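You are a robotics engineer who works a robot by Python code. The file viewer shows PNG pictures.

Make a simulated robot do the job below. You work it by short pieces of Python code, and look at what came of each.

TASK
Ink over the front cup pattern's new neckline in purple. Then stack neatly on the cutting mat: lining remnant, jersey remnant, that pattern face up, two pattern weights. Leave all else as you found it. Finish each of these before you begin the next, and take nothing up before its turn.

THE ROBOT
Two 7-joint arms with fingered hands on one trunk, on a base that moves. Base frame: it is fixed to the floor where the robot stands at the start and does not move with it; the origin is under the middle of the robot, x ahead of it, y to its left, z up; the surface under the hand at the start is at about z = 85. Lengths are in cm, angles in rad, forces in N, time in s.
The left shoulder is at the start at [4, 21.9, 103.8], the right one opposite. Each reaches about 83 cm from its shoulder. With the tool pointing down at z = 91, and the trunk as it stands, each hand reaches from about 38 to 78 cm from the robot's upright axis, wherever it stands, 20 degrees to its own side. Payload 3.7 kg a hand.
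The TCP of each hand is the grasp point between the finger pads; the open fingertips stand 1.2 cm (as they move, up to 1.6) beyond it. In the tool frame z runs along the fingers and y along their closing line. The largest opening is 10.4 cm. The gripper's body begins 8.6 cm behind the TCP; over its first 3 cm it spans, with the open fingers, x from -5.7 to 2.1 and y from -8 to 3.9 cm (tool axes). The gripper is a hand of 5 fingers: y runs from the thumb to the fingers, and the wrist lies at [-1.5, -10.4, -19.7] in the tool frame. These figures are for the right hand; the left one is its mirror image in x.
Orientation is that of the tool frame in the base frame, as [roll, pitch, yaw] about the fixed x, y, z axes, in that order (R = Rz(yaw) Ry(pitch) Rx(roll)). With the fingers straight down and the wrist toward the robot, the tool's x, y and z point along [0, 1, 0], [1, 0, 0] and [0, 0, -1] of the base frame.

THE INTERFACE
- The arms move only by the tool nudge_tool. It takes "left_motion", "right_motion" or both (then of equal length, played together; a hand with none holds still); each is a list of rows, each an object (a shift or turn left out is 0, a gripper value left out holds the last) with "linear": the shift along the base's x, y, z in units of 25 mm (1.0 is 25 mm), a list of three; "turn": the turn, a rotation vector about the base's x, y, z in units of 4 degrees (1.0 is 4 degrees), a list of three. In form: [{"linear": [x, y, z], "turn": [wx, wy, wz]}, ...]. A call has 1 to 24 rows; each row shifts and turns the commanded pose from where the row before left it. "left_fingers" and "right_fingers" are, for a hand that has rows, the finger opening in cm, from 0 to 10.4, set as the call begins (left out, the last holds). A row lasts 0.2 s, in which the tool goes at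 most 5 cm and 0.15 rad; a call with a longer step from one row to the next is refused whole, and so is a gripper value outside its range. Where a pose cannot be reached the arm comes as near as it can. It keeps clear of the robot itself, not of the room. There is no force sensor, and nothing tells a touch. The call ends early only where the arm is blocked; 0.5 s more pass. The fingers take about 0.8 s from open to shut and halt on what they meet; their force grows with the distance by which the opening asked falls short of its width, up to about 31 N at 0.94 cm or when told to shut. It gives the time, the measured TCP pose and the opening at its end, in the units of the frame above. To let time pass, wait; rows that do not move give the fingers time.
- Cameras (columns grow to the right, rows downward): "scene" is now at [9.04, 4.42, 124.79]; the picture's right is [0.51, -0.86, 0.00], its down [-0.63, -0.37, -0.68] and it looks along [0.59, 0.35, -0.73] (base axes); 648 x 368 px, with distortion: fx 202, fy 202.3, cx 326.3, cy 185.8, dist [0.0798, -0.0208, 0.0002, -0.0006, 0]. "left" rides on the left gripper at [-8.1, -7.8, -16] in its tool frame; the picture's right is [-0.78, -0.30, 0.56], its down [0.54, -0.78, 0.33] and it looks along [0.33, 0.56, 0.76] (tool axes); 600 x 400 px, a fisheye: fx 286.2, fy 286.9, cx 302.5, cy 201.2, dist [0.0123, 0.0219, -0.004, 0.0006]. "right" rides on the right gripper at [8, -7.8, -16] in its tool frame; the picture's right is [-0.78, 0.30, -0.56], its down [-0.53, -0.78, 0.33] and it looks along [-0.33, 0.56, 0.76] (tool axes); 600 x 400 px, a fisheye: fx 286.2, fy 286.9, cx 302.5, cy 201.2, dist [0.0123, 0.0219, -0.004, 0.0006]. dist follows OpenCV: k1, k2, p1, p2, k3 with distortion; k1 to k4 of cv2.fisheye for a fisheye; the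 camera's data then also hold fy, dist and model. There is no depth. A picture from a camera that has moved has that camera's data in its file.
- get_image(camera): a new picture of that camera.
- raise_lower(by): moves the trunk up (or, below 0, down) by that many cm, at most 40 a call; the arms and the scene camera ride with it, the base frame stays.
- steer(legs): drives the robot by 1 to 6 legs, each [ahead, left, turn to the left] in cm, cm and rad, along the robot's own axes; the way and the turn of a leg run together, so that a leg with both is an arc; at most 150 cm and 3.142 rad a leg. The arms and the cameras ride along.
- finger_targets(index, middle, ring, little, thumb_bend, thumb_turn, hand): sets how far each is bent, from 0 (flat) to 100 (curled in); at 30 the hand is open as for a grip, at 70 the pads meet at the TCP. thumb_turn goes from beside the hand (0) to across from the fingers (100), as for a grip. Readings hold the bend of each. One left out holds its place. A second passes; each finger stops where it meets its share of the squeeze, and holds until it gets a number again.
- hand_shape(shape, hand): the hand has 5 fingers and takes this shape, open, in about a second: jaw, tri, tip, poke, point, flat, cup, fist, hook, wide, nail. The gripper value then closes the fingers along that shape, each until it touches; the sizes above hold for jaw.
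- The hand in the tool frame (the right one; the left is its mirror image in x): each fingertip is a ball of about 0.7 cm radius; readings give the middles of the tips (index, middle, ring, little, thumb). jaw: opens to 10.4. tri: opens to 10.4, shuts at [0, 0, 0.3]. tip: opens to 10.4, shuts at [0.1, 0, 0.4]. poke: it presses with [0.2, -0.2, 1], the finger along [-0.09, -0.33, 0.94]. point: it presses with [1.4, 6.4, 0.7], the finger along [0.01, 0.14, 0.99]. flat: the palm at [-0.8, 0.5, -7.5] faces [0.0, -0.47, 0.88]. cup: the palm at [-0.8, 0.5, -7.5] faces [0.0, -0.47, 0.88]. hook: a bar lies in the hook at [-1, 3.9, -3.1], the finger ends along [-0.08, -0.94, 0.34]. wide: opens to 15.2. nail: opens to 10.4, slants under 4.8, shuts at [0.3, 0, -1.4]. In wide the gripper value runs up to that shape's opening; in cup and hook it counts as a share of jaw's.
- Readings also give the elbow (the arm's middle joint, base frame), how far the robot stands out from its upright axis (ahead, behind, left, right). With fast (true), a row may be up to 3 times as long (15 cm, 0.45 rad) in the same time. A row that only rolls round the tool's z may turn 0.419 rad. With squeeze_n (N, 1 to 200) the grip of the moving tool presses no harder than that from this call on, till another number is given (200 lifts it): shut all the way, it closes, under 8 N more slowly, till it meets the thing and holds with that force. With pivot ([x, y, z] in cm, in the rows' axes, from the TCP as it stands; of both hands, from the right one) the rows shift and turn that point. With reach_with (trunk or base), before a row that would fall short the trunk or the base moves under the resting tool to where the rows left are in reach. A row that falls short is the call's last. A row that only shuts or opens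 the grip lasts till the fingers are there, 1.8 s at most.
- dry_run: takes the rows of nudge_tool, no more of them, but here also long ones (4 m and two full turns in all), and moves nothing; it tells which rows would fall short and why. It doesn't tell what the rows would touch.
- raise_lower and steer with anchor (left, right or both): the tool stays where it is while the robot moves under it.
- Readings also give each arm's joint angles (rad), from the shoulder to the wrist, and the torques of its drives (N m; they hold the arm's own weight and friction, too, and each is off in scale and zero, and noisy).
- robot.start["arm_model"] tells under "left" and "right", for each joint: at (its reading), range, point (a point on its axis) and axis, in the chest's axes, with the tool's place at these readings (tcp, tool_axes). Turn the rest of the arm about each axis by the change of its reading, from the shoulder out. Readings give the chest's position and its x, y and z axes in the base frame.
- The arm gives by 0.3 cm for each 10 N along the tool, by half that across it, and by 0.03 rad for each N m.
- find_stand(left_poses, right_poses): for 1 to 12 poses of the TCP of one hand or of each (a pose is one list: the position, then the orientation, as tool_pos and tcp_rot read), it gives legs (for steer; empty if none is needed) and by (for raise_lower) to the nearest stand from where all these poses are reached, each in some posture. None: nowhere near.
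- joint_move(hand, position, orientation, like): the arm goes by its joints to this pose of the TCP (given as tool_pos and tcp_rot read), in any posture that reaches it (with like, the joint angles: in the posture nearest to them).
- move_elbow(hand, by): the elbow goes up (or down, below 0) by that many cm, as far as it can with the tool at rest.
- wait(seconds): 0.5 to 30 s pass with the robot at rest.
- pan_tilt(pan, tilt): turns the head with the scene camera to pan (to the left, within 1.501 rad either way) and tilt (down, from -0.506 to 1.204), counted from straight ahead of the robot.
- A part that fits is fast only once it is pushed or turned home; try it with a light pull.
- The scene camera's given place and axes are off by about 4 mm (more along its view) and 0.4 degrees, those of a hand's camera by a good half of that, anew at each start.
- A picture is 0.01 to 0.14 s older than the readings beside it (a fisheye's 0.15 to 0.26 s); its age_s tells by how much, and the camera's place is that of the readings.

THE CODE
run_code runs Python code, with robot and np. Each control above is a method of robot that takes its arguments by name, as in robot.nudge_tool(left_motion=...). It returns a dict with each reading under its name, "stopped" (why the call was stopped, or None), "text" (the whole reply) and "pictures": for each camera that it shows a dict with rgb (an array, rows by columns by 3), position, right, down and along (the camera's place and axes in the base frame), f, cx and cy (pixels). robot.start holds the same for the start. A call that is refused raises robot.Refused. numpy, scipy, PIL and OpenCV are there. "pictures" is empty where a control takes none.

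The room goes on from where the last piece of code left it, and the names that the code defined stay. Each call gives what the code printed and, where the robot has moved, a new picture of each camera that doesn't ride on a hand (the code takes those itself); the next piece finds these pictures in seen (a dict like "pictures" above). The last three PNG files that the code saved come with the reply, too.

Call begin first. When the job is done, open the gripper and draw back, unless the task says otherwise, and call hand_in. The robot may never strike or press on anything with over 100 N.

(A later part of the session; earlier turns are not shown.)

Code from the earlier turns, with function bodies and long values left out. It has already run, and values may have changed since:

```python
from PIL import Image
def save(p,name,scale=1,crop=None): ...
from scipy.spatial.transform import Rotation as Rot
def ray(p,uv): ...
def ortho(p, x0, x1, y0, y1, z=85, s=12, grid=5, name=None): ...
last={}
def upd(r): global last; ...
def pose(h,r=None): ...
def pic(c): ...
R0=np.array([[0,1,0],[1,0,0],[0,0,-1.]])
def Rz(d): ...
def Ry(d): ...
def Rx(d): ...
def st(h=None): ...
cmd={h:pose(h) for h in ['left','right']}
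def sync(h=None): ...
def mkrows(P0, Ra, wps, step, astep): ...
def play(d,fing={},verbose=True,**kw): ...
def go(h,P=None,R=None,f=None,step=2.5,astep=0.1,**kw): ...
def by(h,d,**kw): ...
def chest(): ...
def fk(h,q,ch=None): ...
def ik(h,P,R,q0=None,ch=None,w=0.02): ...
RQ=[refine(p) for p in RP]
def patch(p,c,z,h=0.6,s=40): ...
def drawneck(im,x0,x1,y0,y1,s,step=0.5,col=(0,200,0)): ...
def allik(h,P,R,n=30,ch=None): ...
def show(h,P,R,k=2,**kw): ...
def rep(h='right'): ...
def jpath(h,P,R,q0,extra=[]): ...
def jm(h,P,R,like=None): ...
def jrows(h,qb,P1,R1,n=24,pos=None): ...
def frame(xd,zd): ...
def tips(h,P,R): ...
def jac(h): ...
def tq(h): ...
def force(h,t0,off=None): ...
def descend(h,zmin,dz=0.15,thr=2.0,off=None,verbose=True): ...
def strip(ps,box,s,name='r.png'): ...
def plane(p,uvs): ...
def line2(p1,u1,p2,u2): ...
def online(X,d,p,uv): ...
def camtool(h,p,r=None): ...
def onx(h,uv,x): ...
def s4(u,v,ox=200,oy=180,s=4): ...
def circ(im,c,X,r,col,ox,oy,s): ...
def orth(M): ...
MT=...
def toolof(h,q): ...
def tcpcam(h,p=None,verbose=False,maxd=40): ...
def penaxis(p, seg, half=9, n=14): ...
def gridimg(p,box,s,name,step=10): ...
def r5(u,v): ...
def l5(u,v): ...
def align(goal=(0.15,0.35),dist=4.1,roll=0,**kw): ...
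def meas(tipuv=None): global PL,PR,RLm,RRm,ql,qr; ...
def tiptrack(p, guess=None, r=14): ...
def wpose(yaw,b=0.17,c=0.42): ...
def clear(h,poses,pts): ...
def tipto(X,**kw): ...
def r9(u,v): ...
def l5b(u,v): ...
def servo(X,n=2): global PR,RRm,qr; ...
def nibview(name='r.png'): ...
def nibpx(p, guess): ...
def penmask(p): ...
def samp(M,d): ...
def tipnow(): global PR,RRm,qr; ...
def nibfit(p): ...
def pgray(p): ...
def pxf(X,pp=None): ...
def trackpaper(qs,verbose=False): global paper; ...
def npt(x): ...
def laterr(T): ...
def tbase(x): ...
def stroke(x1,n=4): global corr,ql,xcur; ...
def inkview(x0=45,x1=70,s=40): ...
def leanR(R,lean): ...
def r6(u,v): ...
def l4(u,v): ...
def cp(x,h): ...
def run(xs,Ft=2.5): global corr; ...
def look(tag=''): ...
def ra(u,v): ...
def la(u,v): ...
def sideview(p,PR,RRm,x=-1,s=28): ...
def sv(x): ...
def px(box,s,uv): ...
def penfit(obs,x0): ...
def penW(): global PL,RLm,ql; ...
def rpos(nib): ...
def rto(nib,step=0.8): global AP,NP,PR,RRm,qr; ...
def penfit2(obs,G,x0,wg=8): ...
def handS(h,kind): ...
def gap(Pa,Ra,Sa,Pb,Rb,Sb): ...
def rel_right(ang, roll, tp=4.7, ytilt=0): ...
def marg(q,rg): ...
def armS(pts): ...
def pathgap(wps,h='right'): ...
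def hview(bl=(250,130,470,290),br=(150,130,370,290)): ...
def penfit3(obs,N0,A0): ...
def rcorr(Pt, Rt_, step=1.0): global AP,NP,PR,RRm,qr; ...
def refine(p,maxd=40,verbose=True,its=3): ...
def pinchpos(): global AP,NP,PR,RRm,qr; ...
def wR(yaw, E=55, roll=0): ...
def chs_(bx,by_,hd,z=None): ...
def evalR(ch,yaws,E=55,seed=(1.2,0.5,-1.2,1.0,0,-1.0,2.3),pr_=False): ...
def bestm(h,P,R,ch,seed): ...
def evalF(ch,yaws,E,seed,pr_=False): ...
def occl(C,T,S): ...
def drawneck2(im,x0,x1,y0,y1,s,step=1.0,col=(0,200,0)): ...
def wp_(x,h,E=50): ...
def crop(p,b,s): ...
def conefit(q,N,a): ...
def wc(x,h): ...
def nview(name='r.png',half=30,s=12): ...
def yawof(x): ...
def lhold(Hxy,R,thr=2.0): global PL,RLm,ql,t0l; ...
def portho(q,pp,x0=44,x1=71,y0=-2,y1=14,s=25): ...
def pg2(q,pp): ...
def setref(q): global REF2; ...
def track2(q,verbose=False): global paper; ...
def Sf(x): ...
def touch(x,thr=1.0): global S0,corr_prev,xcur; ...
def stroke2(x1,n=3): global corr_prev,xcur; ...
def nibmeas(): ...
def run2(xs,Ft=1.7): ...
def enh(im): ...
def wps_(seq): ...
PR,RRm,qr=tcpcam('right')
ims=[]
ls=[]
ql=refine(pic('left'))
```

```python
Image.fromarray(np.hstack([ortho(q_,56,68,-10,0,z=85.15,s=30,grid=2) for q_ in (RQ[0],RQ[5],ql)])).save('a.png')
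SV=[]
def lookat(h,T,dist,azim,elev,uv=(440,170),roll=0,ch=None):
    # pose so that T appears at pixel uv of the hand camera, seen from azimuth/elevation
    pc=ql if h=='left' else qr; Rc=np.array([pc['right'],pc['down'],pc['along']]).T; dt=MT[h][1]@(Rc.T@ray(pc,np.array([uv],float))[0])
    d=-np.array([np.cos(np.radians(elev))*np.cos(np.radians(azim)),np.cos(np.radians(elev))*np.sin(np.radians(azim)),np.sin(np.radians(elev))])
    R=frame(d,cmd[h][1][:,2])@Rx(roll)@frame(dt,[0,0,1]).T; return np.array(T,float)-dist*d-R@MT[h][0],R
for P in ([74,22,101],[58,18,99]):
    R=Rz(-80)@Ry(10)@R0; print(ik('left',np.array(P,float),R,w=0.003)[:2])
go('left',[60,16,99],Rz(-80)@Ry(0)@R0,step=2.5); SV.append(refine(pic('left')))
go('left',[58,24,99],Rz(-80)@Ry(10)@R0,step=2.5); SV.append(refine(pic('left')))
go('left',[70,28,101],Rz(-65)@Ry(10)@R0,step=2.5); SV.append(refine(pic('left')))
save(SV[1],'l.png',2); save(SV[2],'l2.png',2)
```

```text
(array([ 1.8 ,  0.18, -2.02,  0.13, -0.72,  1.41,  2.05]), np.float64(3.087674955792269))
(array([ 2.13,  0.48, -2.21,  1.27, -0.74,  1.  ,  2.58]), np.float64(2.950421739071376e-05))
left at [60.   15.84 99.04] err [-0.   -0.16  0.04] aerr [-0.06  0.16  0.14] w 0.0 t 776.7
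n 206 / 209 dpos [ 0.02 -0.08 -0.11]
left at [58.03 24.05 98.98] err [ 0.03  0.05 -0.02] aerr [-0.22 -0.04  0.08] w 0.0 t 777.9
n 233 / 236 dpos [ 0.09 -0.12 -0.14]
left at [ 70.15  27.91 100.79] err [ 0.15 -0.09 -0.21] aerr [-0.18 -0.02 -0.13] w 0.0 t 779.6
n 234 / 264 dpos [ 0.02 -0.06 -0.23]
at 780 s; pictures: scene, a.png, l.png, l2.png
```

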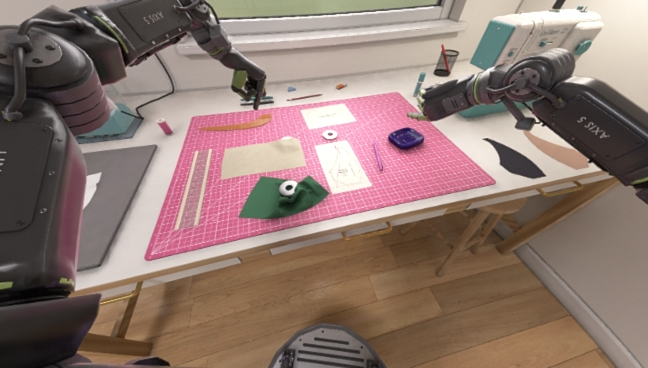

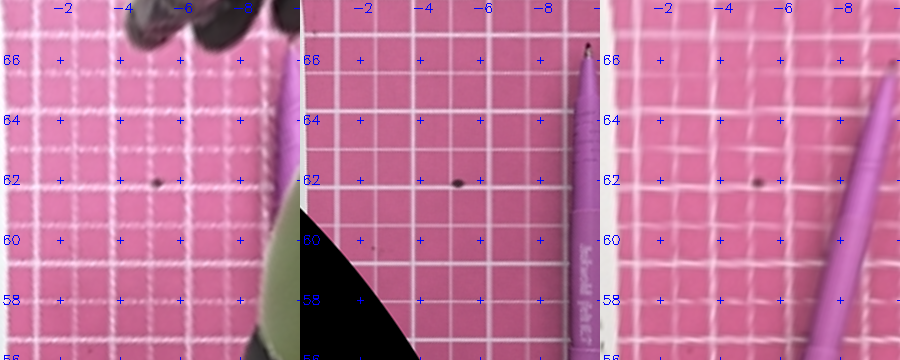

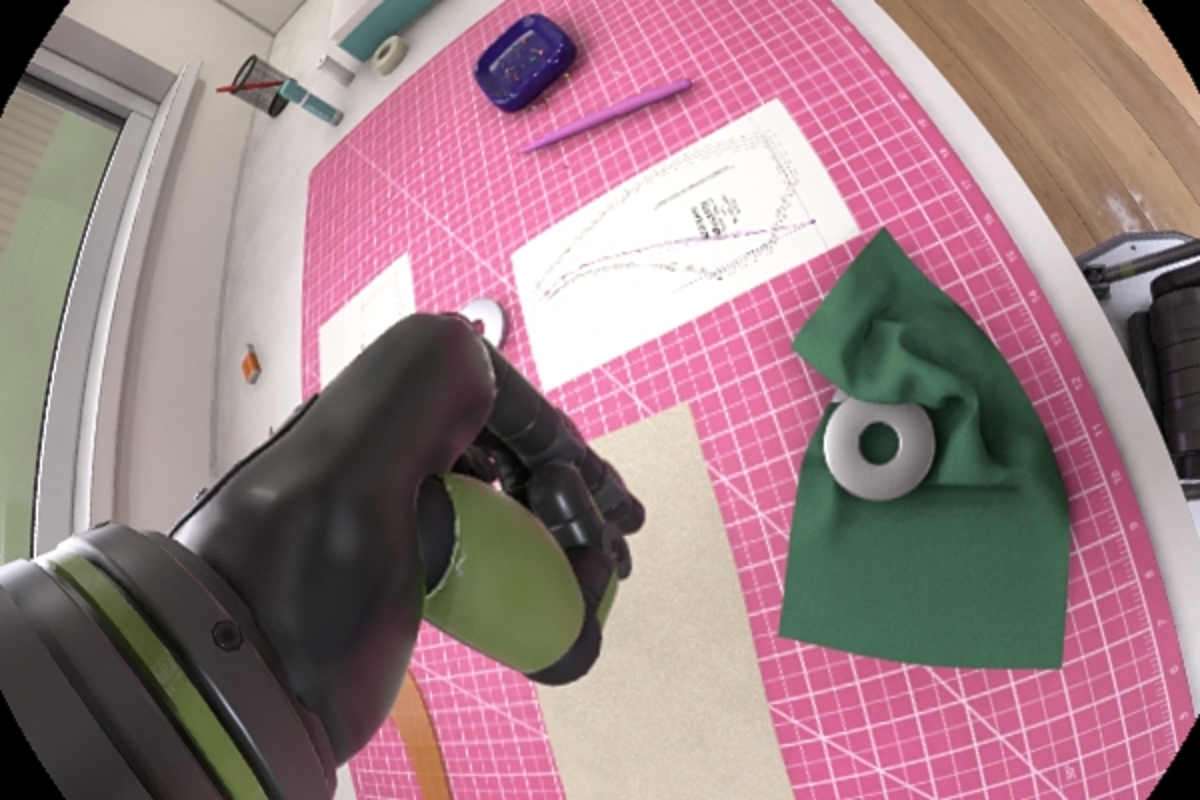

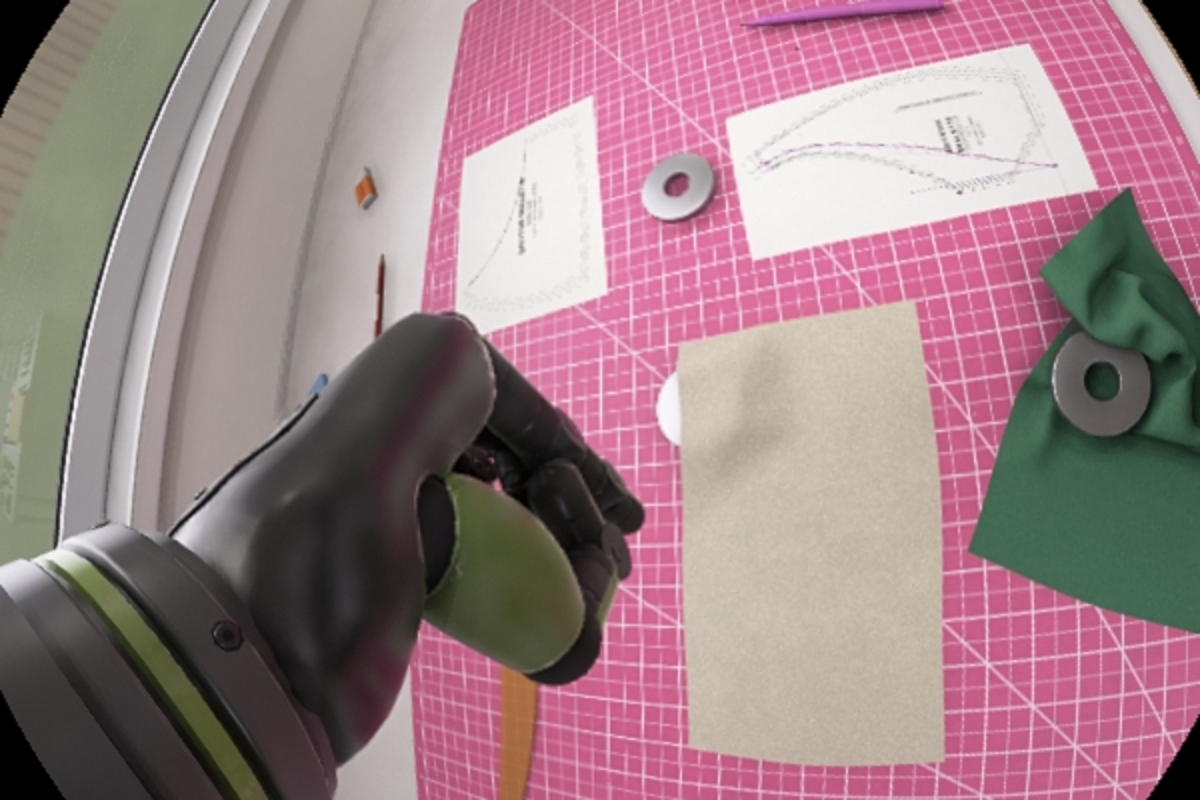

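```python
go('left',[66,32,99],Rz(-90)@Ry(20)@R0,step=2.5); SV.append(refine(pic('left')))
a=ortho(SV[2],52,82,10,50,z=85.25,s=26,grid=2); b=ortho(SV[1],36,62,10,50,z=85.25,s=26,grid=2); Image.fromarray(np.vstack([a,b])).save('o1.png')
go('left',[66,36,106],Rz(-70)@R0,step=2.5)
Rl=Rz(100)@Ry(-55)@R0; print(last['right_joint angles']); show('right',np.array([58,2,93]),Rl)
```

```text
left at [65.83 31.99 98.87] err [-0.17 -0.01 -0.13] aerr [ 0.09 -0.17  0.  ] w 0.0 t 781.1
n 373 / 378 dpos [-0.15 -0.03 -0.17]
left at [ 66.02  35.87 105.89] err [ 0.02 -0.13 -0.11] aerr [-0.17  0.37  0.05] w 0.0 t 783.2
[1.477, 0.86, -1.22, 1.538, -1.681, 0.848, 1.108]
   none
at 783 s; pictures: scene, o1.png
```

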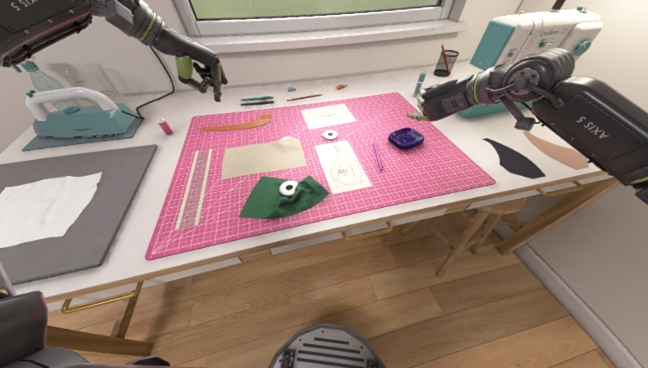

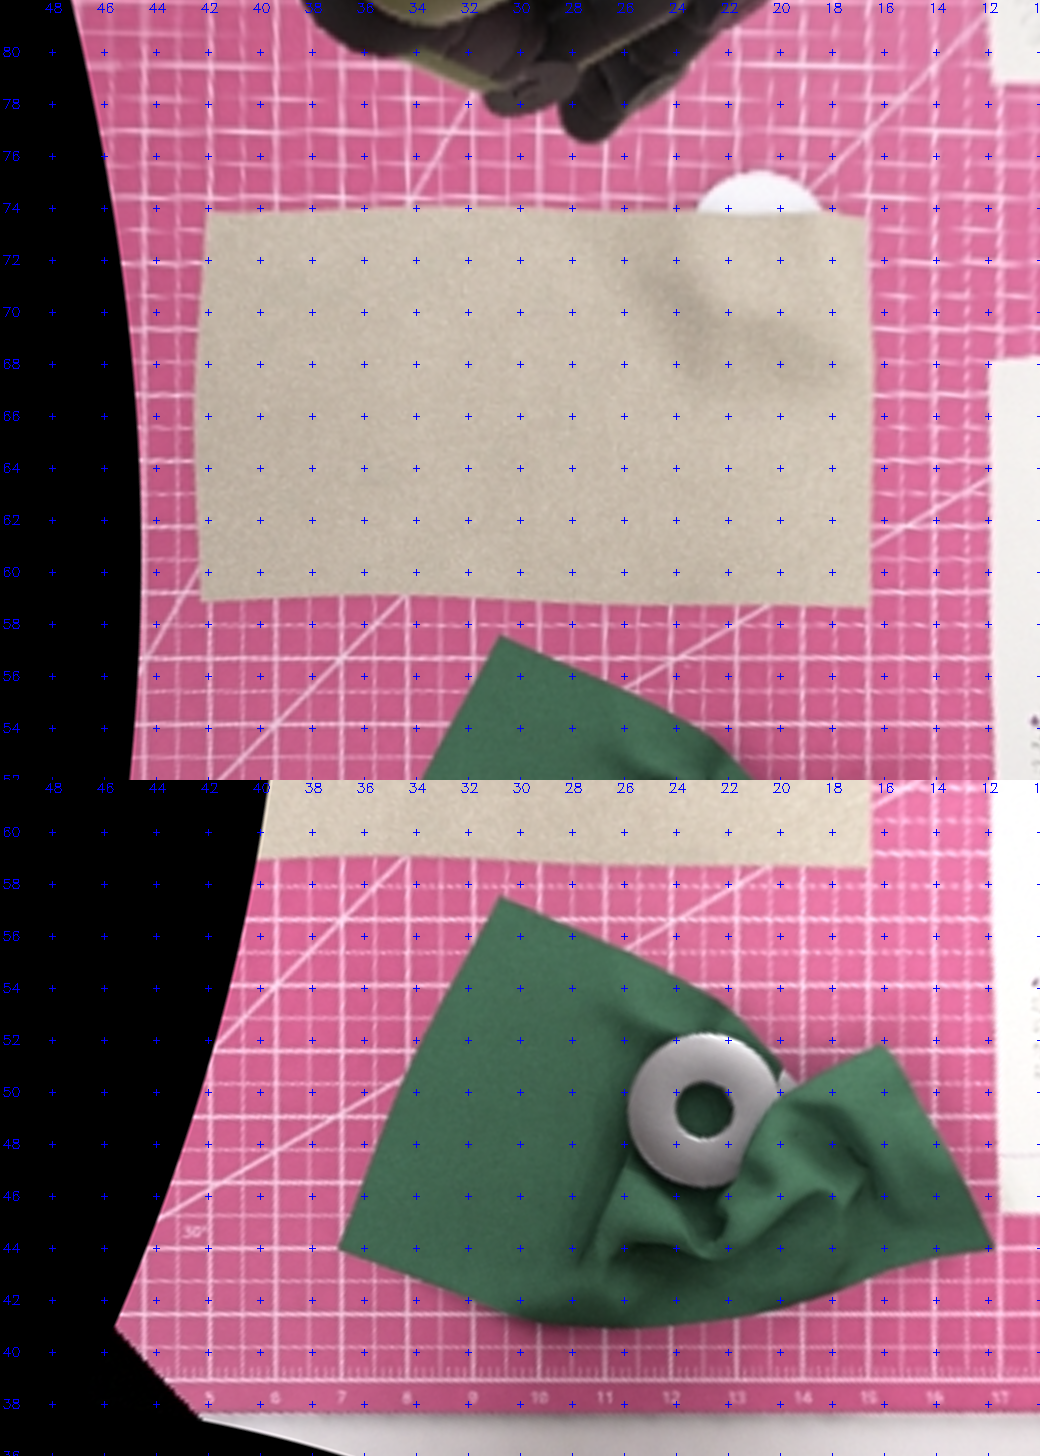

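```python
upd(robot.hand_shape(shape='poke',hand='right'))
r=upd(robot.steer(legs=[[0,0,0.349],[1,2,0]])); sync(); print(chest()); st()
upd(robot.pan_tilt(pan=0.0,tilt=0.85))
for h,P,R in (('right',[58,18,86],Rz(30)@R0),('right',[40,13,86],Rz(30)@R0),('right',[66,18,104],Rz(30)@R0),('left',[58,40,86],Rz(-30)@R0),('left',[40,38,86],Rz(-30)@R0),('left',[66,40,104],Rz(-30)@R0)):
    print(h,P); show(h,np.array(P,float),R,k=3)
```

```text
(array([  1.35,  26.89, 109.44]), array([[ 1.  , -0.01,  0.  ],
       [ 0.01,  1.  ,  0.  ],
       [-0.  , -0.  ,  1.  ]]))
left [ 59.03  60.63 105.91] rel [ -0.18   0.18 -49.49] w 0.0 poke q [2.169, 0.819, -2.124, 1.035, -0.737, 1.223, 2.346] elbow [ 24.05  70.92 121.63]
right [ 68.73   6.33 104.02] rel [-87.21 -42.69 108.87] w 0.0 poke q [1.477, 0.86, -1.22, 1.538, -1.681, 0.848, 1.108] elbow [ 27.6  -17.27 108.18]
right [58, 18, 86]
   margin 0.80 [ 1.19  0.58 -1.14  1.63  0.99 -1.21  0.45] elbow [ 31.55 -10.83  99.89] wrist [ 49.7   11.48 105.73]
   margin 0.80 [ 1.63  0.63 -1.77  1.63  1.22 -0.86  0.65] elbow [ 32.6  -11.9  110.44] wrist [ 49.7   11.48 105.73]
   margin 0.74 [ 1.12  0.55 -1.03  1.63  0.94 -1.26  0.41] elbow [ 31.28 -10.04  98.07] wrist [ 49.7   11.48 105.73]
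right [40, 13, 86]
   margin 0.13 [ 1.38  1.05 -1.51  2.38  0.92 -1.14  0.93] elbow [ 23.03 -21.55 106.16] wrist [ 31.7    6.48 105.73]
   margin 0.13 [ 1.14  1.03 -1.25  2.38  0.92 -1.25  0.84] elbow [ 22.48 -21.19 102.44] wrist [ 31.7    6.48 105.73]
   margin 0.13 [ 1.1   1.02 -1.2   2.38  0.91 -1.26  0.83] elbow [ 22.38 -21.07 101.78] wrist [ 31.7    6.48 105.73]
right [66, 18, 104]
   margin 0.57 [ 2.05  0.36 -2.    1.07  1.99 -0.94  0.13] elbow [ 33.04  -4.38 122.49] wrist [ 57.7   11.48 123.73]
   margin 0.55 [ 1.54  0.31 -0.93  1.07  1.11 -1.46  0.12] elbow [ 36.41  -2.89 109.54] wrist [ 57.7   11.48 123.73]
   margin 0.45 [ 1.46  0.24 -0.73  1.07  0.94 -1.55  0.07] elbow [ 36.76  -1.02 107.41] wrist [ 57.7   11.48 123.73]
left [58, 40, 86]
   margin 0.83 [ 1.17  0.66 -1.11  1.63  1.05 -1.17  0.35] elbow [ 29.36  66.92 100.08] wrist [ 49.7   46.52 105.72]
   margin 0.83 [ 1.16  0.66 -1.1   1.63  1.04 -1.18  0.35] elbow [29.34 66.85 99.89] wrist [ 49.7   46.52 105.72]
   margin 0.81 [ 1.62  0.71 -1.76  1.63  1.29 -0.83  0.52] elbow [ 30.28  68.05 110.33] wrist [ 49.7   46.52 105.72]
left [40, 38, 86]
   margin 0.16 [ 0.63  0.63 -0.65  2.36  0.75 -1.67  0.55] elbow [21.69 66.61 89.18] wrist [ 31.7   44.52 105.72]
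   margin 0.16 [ 0.65  0.65 -0.67  2.36  0.76 -1.65  0.57] elbow [21.84 67.06 89.71] wrist [ 31.7   44.52 105.72]
   margin 0.16 [ 0.67  0.67 -0.69  2.36  0.77 -1.63  0.59] elbow [21.99 67.51 90.27] wrist [ 31.7   44.52 105.72]
left [66, 40, 104]
   margin 0.61 [ 2.02  0.43 -1.95  1.07  1.99 -0.97  0.04] elbow [ 31.98  60.51 121.7 ] wrist [ 57.7   46.52 123.72]
   margin 0.54 [ 1.53  0.36 -0.9   1.07  1.15 -1.47  0.04] elbow [ 35.25  58.79 109.34] wrist [ 57.7   46.52 123.72]
   margin 0.47 [ 1.47  0.31 -0.75  1.07  1.02 -1.54  0.  ] elbow [ 35.62  57.47 107.79] wrist [ 57.71  46.52 123.72]
at 788 s; pictures: scene
```

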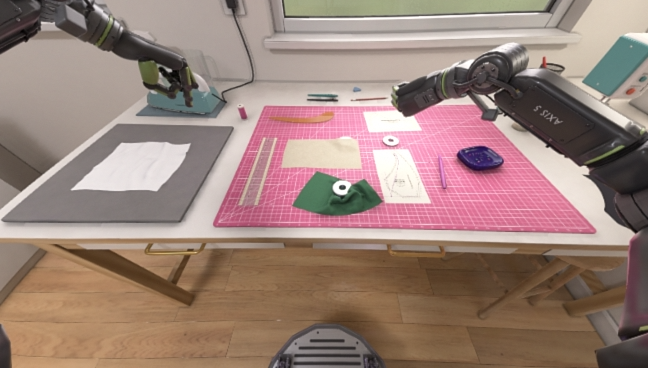

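```python
import inspect
p=pic('scene')
save(p,'s.png',2)
rep('left'); rep('right')
```

```text
w 0.0 bend [71.0, 93.0, 95.0, 96.0, 100.0, 100.0] tips [[-0.17, 0.12, 0.26], [0.94, -0.34, -4.75], [2.51, -0.7, -5.44], [3.75, -0.74, -6.18], [-0.56, -0.29, -4.15]] tq [14.96, -5.82, 5.17, -1.73, 0.51, -0.58, -0.04]
w 0.0 bend [71.0, 93.0, 95.0, 96.0, 100.0, 100.0] tips [[0.25, 0.1, 0.24], [-0.88, -0.39, -4.76], [-2.53, -0.65, -5.54], [-3.79, -0.84, -6.21], [0.61, -0.31, -4.16]] tq [14.42, -0.33, 8.7, -0.56, -0.07, -0.99, 0.06]
at 788 s; pictures: s.png
```

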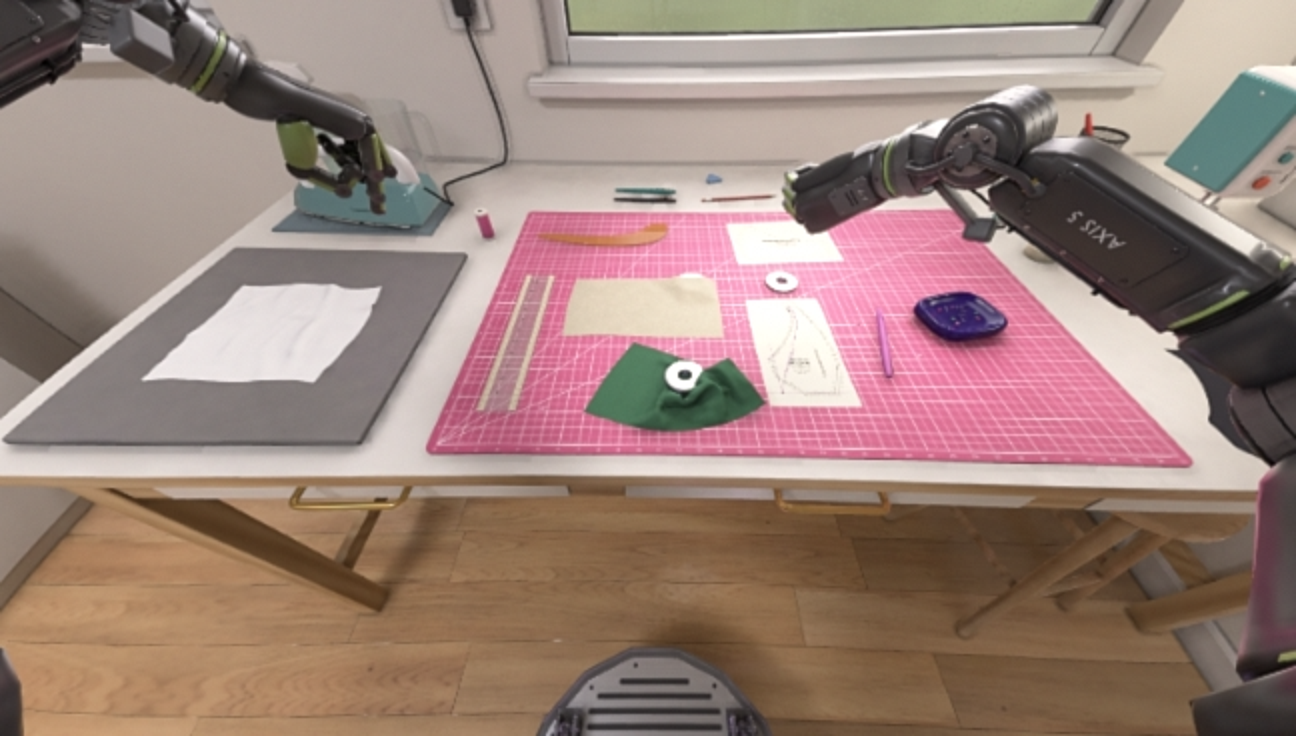

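```python
save(p,'s2.png',5,crop=(260,115,460,235))
```

```text
at 788 s; pictures: s2.png
```

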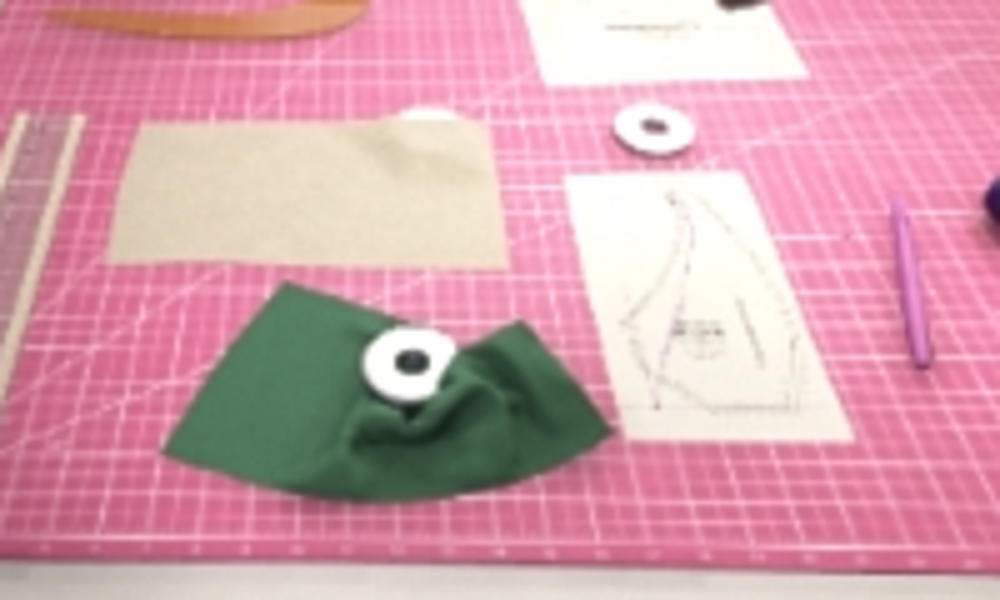

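```python
st()
print(chest())
for h,P,R in [('right',[56,12,103],Rz(30)@R0),('left',[56,44,103],Rz(-30)@R0),('right',[60.3,18.2,86.3],Rz(30)@R0),('left',[60.3,40.5,86.3],Rz(-30)@R0),('right',[55,18.2,86.3],Rz(30)@R0),('left',[55,40.5,86.3],Rz(-30)@R0)]:
    print(h,P); show(h,np.array(P,float),R,k=3)
qa=np.array(last['right_joint angles']); qb=np.array([1.5,0.6,-1.5,1.5,1.1,-1.0,0.5])
for s in np.linspace(0,1,7):
    p_,R_,pts=fk('right',qa+(qb-qa)*s); print(p_,pts[5],R_[:,2])
```

```text
left [ 58.94  60.51 106.05] rel [ -0.07   0.13 -49.49] w 0.0 poke q [2.169, 0.819, -2.124, 1.035, -0.737, 1.223, 2.346] elbow [ 24.05  70.92 121.63]
right [ 68.64   6.26 104.13] rel [-87.26 -42.85 108.86] w 0.0 poke q [1.477, 0.859, -1.22, 1.536, -1.681, 0.848, 1.108] elbow [ 27.6  -17.27 108.18]
(array([  1.43,  26.92, 109.4 ]), array([[ 1.  , -0.01,  0.  ],
       [ 0.01,  1.  ,  0.  ],
       [-0.  , -0.  ,  1.  ]]))
right [56, 12, 103]
   margin 0.82 [ 2.    0.77 -1.75  1.66  1.64 -1.07  0.41] elbow [ 27.78 -15.76 119.11] wrist [ 47.7    5.48 122.73]
   margin 0.52 [ 1.49  0.7  -1.01  1.66  1.3  -1.48  0.37] elbow [ 31.12 -14.07 108.44] wrist [ 47.7    5.48 122.73]
   margin 0.52 [ 1.48  0.7  -1.    1.66  1.29 -1.49  0.36] elbow [ 31.19 -13.97 108.22] wrist [ 47.7    5.48 122.73]
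left [56, 44, 103]
   margin 0.85 [ 1.98  0.81 -1.72  1.64  1.66 -1.08  0.33] elbow [ 26.51  70.38 118.45] wrist [ 47.7   50.52 122.72]
   margin 0.54 [ 1.49  0.73 -1.01  1.64  1.33 -1.46  0.3 ] elbow [ 29.64  68.84 108.59] wrist [ 47.7   50.52 122.72]
   margin 0.52 [ 1.47  0.72 -0.98  1.64  1.31 -1.48  0.3 ] elbow [ 29.82  68.6  108.06] wrist [ 47.7   50.52 122.72]
right [60.3, 18.2, 86.3]
   margin 0.81 [ 1.2   0.53 -1.12  1.52  1.   -1.2   0.38] elbow [ 32.44  -9.36 100.03] wrist [ 52.    11.68 106.03]
   margin 0.74 [ 1.13  0.49 -1.    1.52  0.93 -1.26  0.33] elbow [32.15 -8.38 98.  ] wrist [ 52.    11.68 106.03]
   margin 0.66 [ 1.72  0.56 -1.9   1.52  1.35 -0.75  0.6 ] elbow [ 33.47 -10.03 112.84] wrist [ 52.    11.68 106.03]
left [60.3, 40.5, 86.3]
   margin 0.84 [ 1.18  0.62 -1.08  1.52  1.07 -1.17  0.27] elbow [ 30.21  65.78 100.16] wrist [ 52.    47.02 106.02]
   margin 0.82 [ 1.17  0.61 -1.06  1.52  1.06 -1.18  0.26] elbow [30.17 65.62 99.77] wrist [ 52.    47.02 106.02]
   margin 0.68 [ 1.01  0.51 -0.79  1.52  0.92 -1.33  0.16] elbow [29.78 63.14 95.64] wrist [ 52.    47.02 106.02]
right [55, 18.2, 86.3]
   margin 0.75 [ 1.55  0.68 -1.65  1.77  1.13 -0.96  0.72] elbow [ 31.64 -13.37 108.68] wrist [ 46.7   11.68 106.03]
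   margin 0.72 [ 1.11  0.6  -1.06  1.77  0.93 -1.29  0.5 ] elbow [ 30.47 -11.51  98.27] wrist [ 46.7   11.68 106.03]
   margin 0.66 [ 1.73  0.65 -1.89  1.77 -1.95  0.82 -2.34] elbow [ 31.87 -12.72 112.82] wrist [ 46.7   11.67 106.03]
left [55, 40.5, 86.3]
   margin 0.74 [ 1.16  0.74 -1.12  1.77  1.04 -1.19  0.43] elbow [ 27.9   68.83 100.35] wrist [ 46.7   47.02 106.02]
   margin 0.74 [ 1.17  0.74 -1.14  1.77  1.05 -1.18  0.43] elbow [ 27.94  68.96 100.74] wrist [ 46.7   47.02 106.02]
   margin 0.74 [ 1.53  0.79 -1.63  1.77  1.19 -0.92  0.57] elbow [ 28.62  70.02 108.43] wrist [ 46.7   47.02 106.02]
[ 68.7    6.14 104.2 ] [ 51.34  -1.92 115.79] [ 0.98  0.07 -0.19]
[ 67.45  14.87 107.92] [ 51.88   0.22 114.52] [ 0.95  0.28 -0.13]
[ 68.1   18.14 112.08] [ 52.28   2.35 113.25] [ 0.95  0.29 -0.09]
[ 70.78  17.44 112.49] [ 52.55   4.47 111.98] [ 0.96  0.17 -0.2 ]
[ 72.86  15.58 107.24] [ 52.68   6.57 110.72] [ 0.87  0.05 -0.49]
[70.87 14.83 97.97] [ 52.69   8.63 109.45] [ 0.58 -0.03 -0.81]
[63.03 15.73 89.07] [ 52.58  10.66 108.2 ] [ 0.1  -0.06 -0.99]
at 788 s; pictures: none, as the robot has not moved
```

```python
qa=np.array(last['left_joint angles']); qb=np.array([1.98,0.81,-1.72,1.64,1.66,-1.08,0.33])
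for s in np.linspace(0,1,7):
    p_,R_,pts=fk('left',qa+(qb-qa)*s); print(p_,pts[5],R_[:,2])
jm('right',[56,10,103],Rz(30)@R0,like=[2.0,0.77,-1.75,1.66,1.64,-1.07,0.41]);
```

```text
[ 59.09  60.39 106.11] [ 53.44  69.25 125.86] [-0.  0. -1.]
[ 64.27  50.55 112.66] [ 53.5   65.81 124.96] [ 0.37 -0.33 -0.87]
[ 68.    46.32 119.85] [ 53.11  62.42 124.24] [ 0.63 -0.47 -0.61]
[ 70.85  46.71 122.49] [ 52.31  59.16 123.67] [ 0.77 -0.39 -0.51]
[ 71.32  47.81 118.41] [ 51.11  56.07 123.25] [ 0.72 -0.23 -0.65]
[ 66.7   46.7  110.17] [ 49.54  53.21 122.96] [ 0.44 -0.12 -0.89]
[ 56.    44.11 103.07] [ 47.64  50.62 122.77] [ 0.  0. -1.]
right [ 55.99  10.09 103.  ] rel [-0.24  0.21 29.69] w 0.0 poke q [1.979, 0.819, -1.709, 1.648, 1.644, -1.103, 0.356] elbow [ 26.93 -16.84 118.41]
t 793.1
at 793 s; pictures: scene
```

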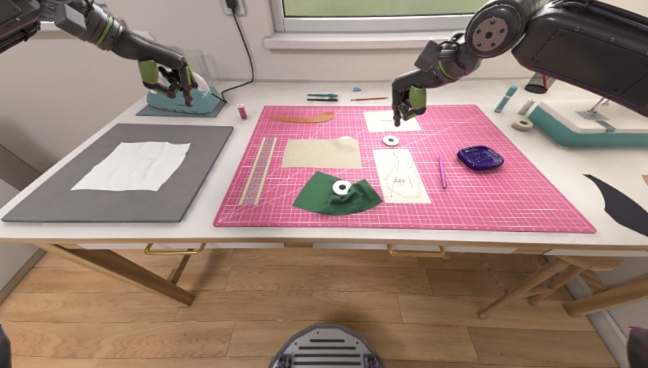

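```python
jm('left',[56,44,103],Rz(-30)@R0,like=[1.98,0.81,-1.72,1.64,1.66,-1.08,0.33]);
pl=pic('left'); pr=pic('right')
save(pl,'l.png',2); save(pr,'r.png',2)
```

```text
left [ 56.02  43.8  103.06] rel [  0.11   0.19 -30.24] w 0.0 poke q [2.018, 0.791, -1.777, 1.628, 1.693, -1.054, 0.325] elbow [ 26.04  69.93 119.48]
t 796.9
at 797 s; pictures: scene, l.png, r.png
```

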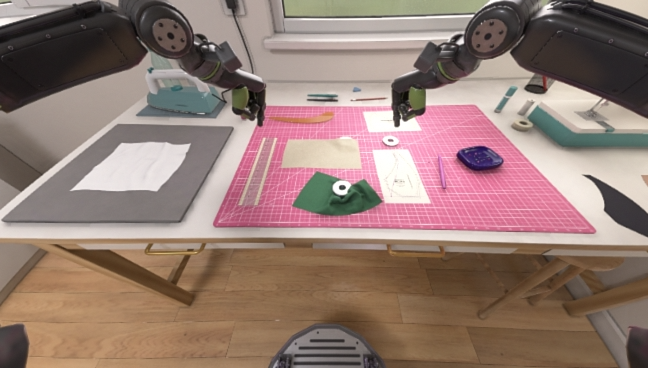

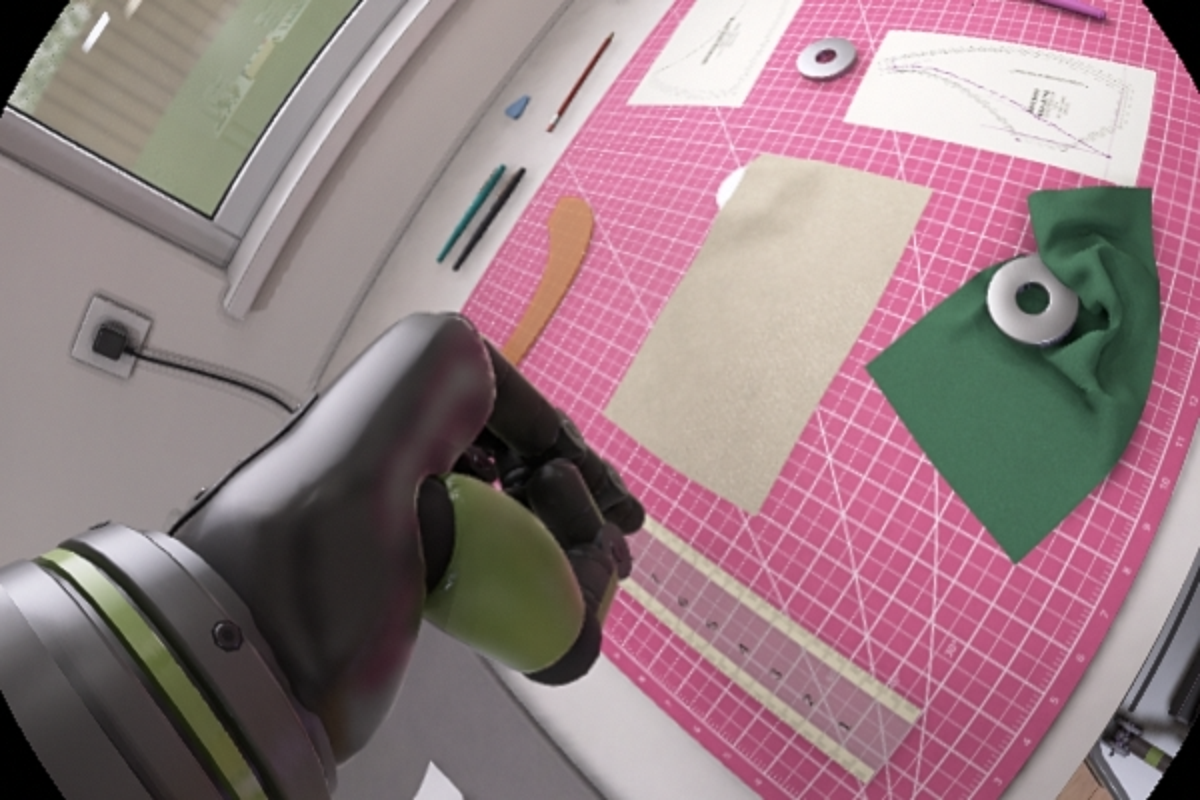

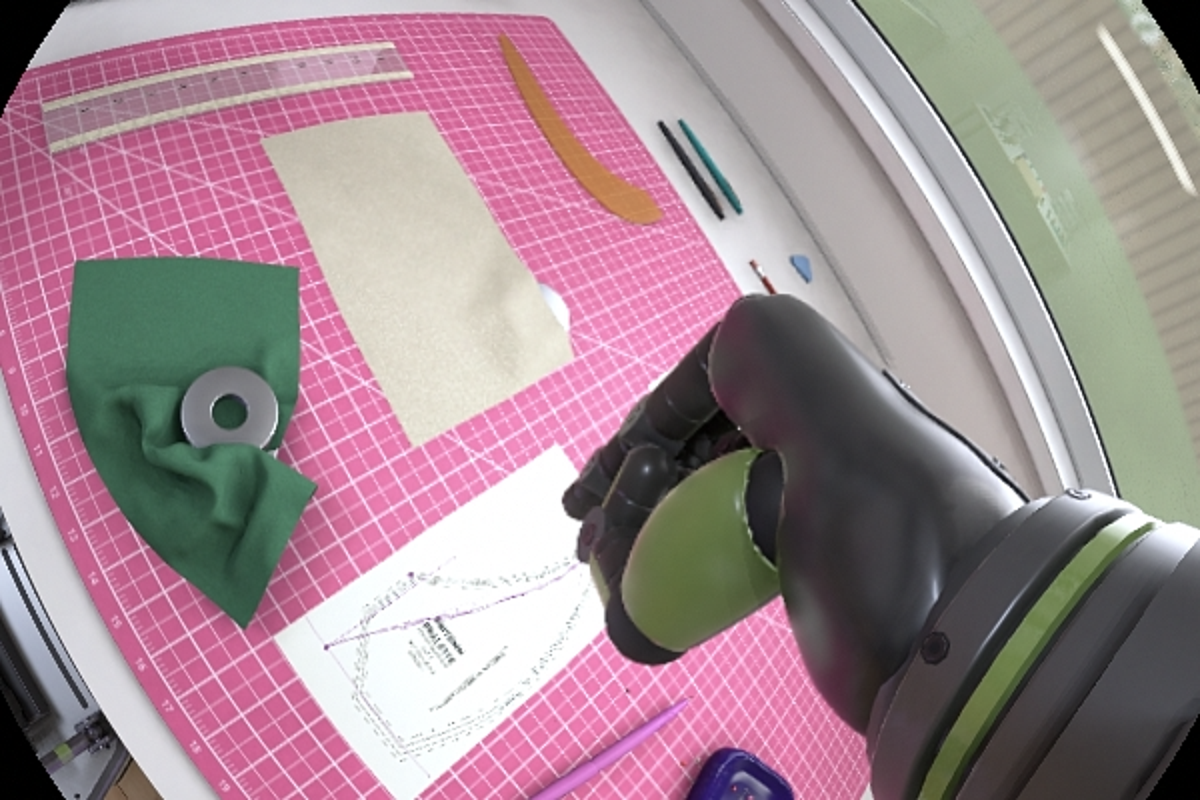

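```python
ql=refine(pl); qr=refine(pr)
ortho(ql,36,80,-3,50,z=85.2,s=18,name='ol.png'); ortho(qr,36,80,-3,50,z=85.2,s=18,name='or.png')
a=np.array(Image.fromarray(pl['rgb'][80:230,470:600]).resize((130*6,150*6),Image.BICUBIC)); b=np.array(Image.fromarray(pr['rgb'][150:300,40:170]).resize((130*6,150*6),Image.BICUBIC))
Image.fromarray(np.hstack([a,b])).save('z.png')
```

```text
n 204 / 207 dpos [ 0.29 -0.   -0.11]
n 174 / 177 dpos [ 0.11 -0.11  0.14]
at 797 s; pictures: ol.png, or.png, z.png
```

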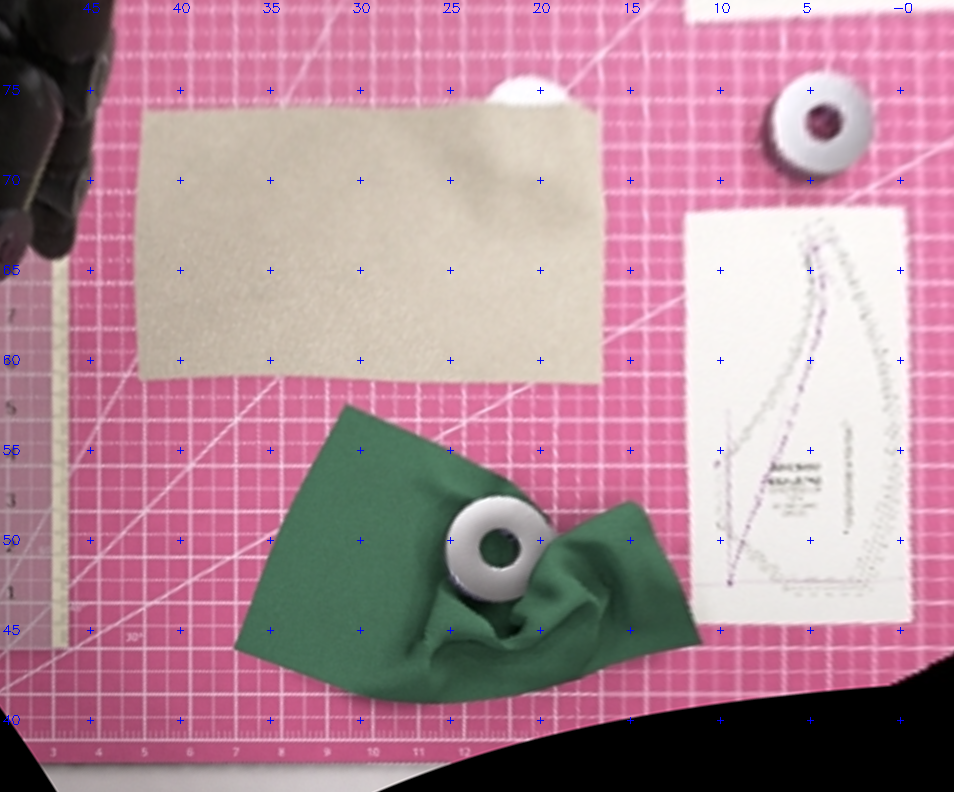

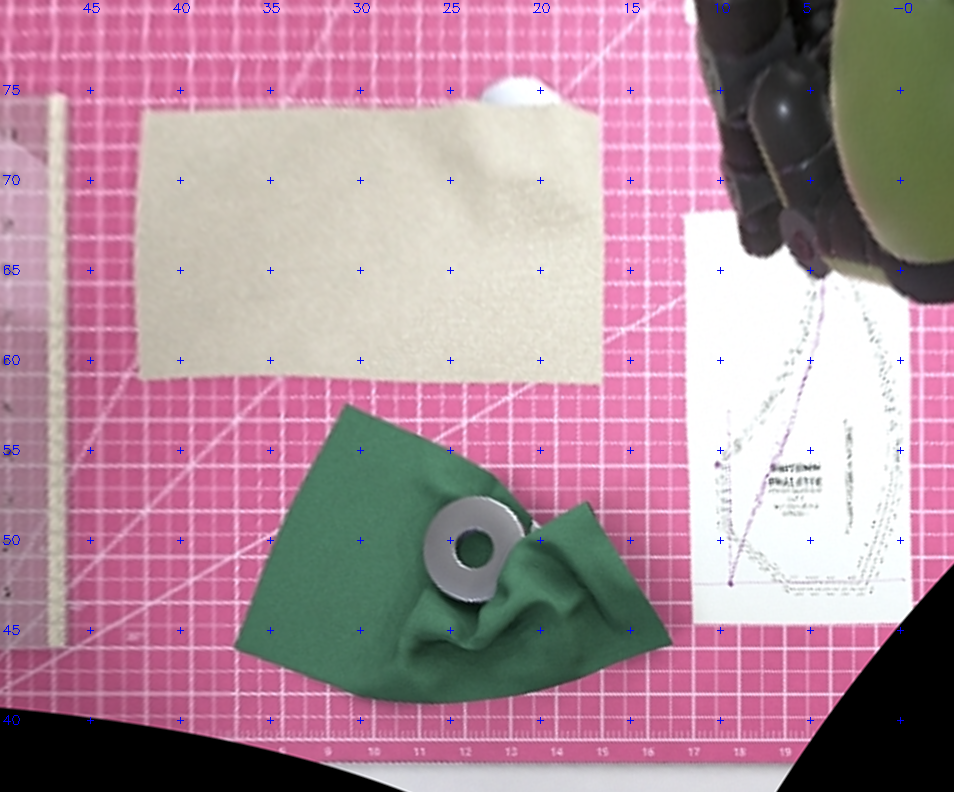

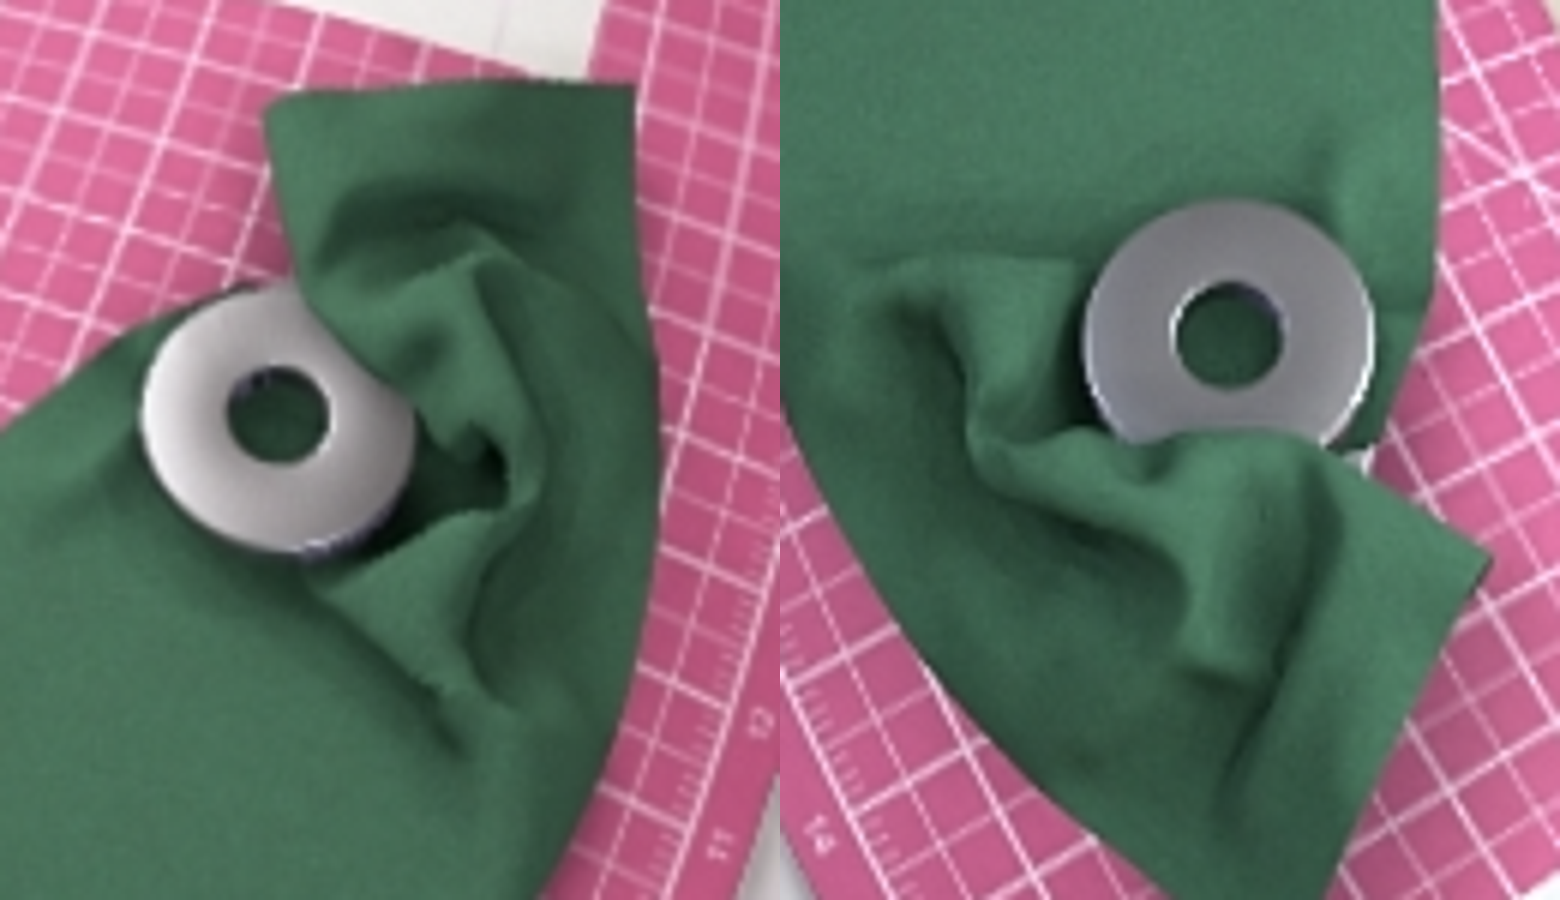

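```python
RR=Rz(30)@R0; RL=Rz(-30)@R0
def both(PR,PL,Rr=None,Rl=None,step=2.5,astep=0.1,fr=None,fl=None,**kw):
    # equal number of rows for both hands
    d={}; n=1
    for h,P,R in (('right',PR,Rr),('left',PL,Rl)):
        n=max(n,len(mkrows(*cmd[h],[(cmd[h][0] if P is None else P,R)],step,astep)))
    for h,P,R in (('right',PR,Rr),('left',PL,Rl)):
        P0,Ra=cmd[h]; P=P0 if P is None else np.array(P,float); R=Ra if R is None else R
        rv=Rot.from_matrix(R@Ra.T).as_rotvec()
        d[h]=[(P0+(P-P0)*i/n,Rot.from_rotvec(rv*i/n).as_matrix()@Ra) for i in range(1,n+1)]
    return play(d,{'right':fr,'left':fl},**kw)
both([60.3,19.5,95],[60.4,39.3,95])
both([60.3,19.5,87.3],[60.4,39.3,87.3],step=1.5)
st()
for h in ('right','left'):
    P,R,q=tcpcam(h); print(h,P,'tip',tips(h,P,R)[0]); save(q,h[0]+'.png',2)
```

```text
right at [60.3  19.46 95.21] err [-0.   -0.04  0.21] aerr [-0.32 -0.01 -0.31] w 0.0 t 799.3
left at [60.59 39.23 95.2 ] err [ 0.19 -0.07  0.2 ] aerr [ 0.1   0.05 -0.13] w 0.0 t 799.3
right at [60.41 19.66 87.31] err [0.11 0.16 0.01] aerr [-0.28  0.14 -0.31] w 0.0 t 801.0
left at [60.37 39.46 87.31] err [-0.03  0.16  0.01] aerr [ 0.1   0.05 -0.13] w 0.0 t 801.0
left [60.37 39.46 87.31] rel [  0.08   0.07 -30.13] w 0.0 poke q [1.719, 0.625, -1.869, 1.506, 1.433, -0.766, 0.452] elbow [ 31.11  65.74 112.77]
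right [60.41 19.66 87.31] rel [-0.24  0.21 29.69] w 0.0 poke q [1.696, 0.536, -1.829, 1.506, 1.335, -0.822, 0.604] elbow [ 33.51  -9.3  112.28]
right [60.26 19.56 87.43] tip [60.22 19.83 87.19]
left [60.75 39.41 87.19] tip [60.77 39.2  86.93]
at 801 s; pictures: scene, r.png, l.png
```

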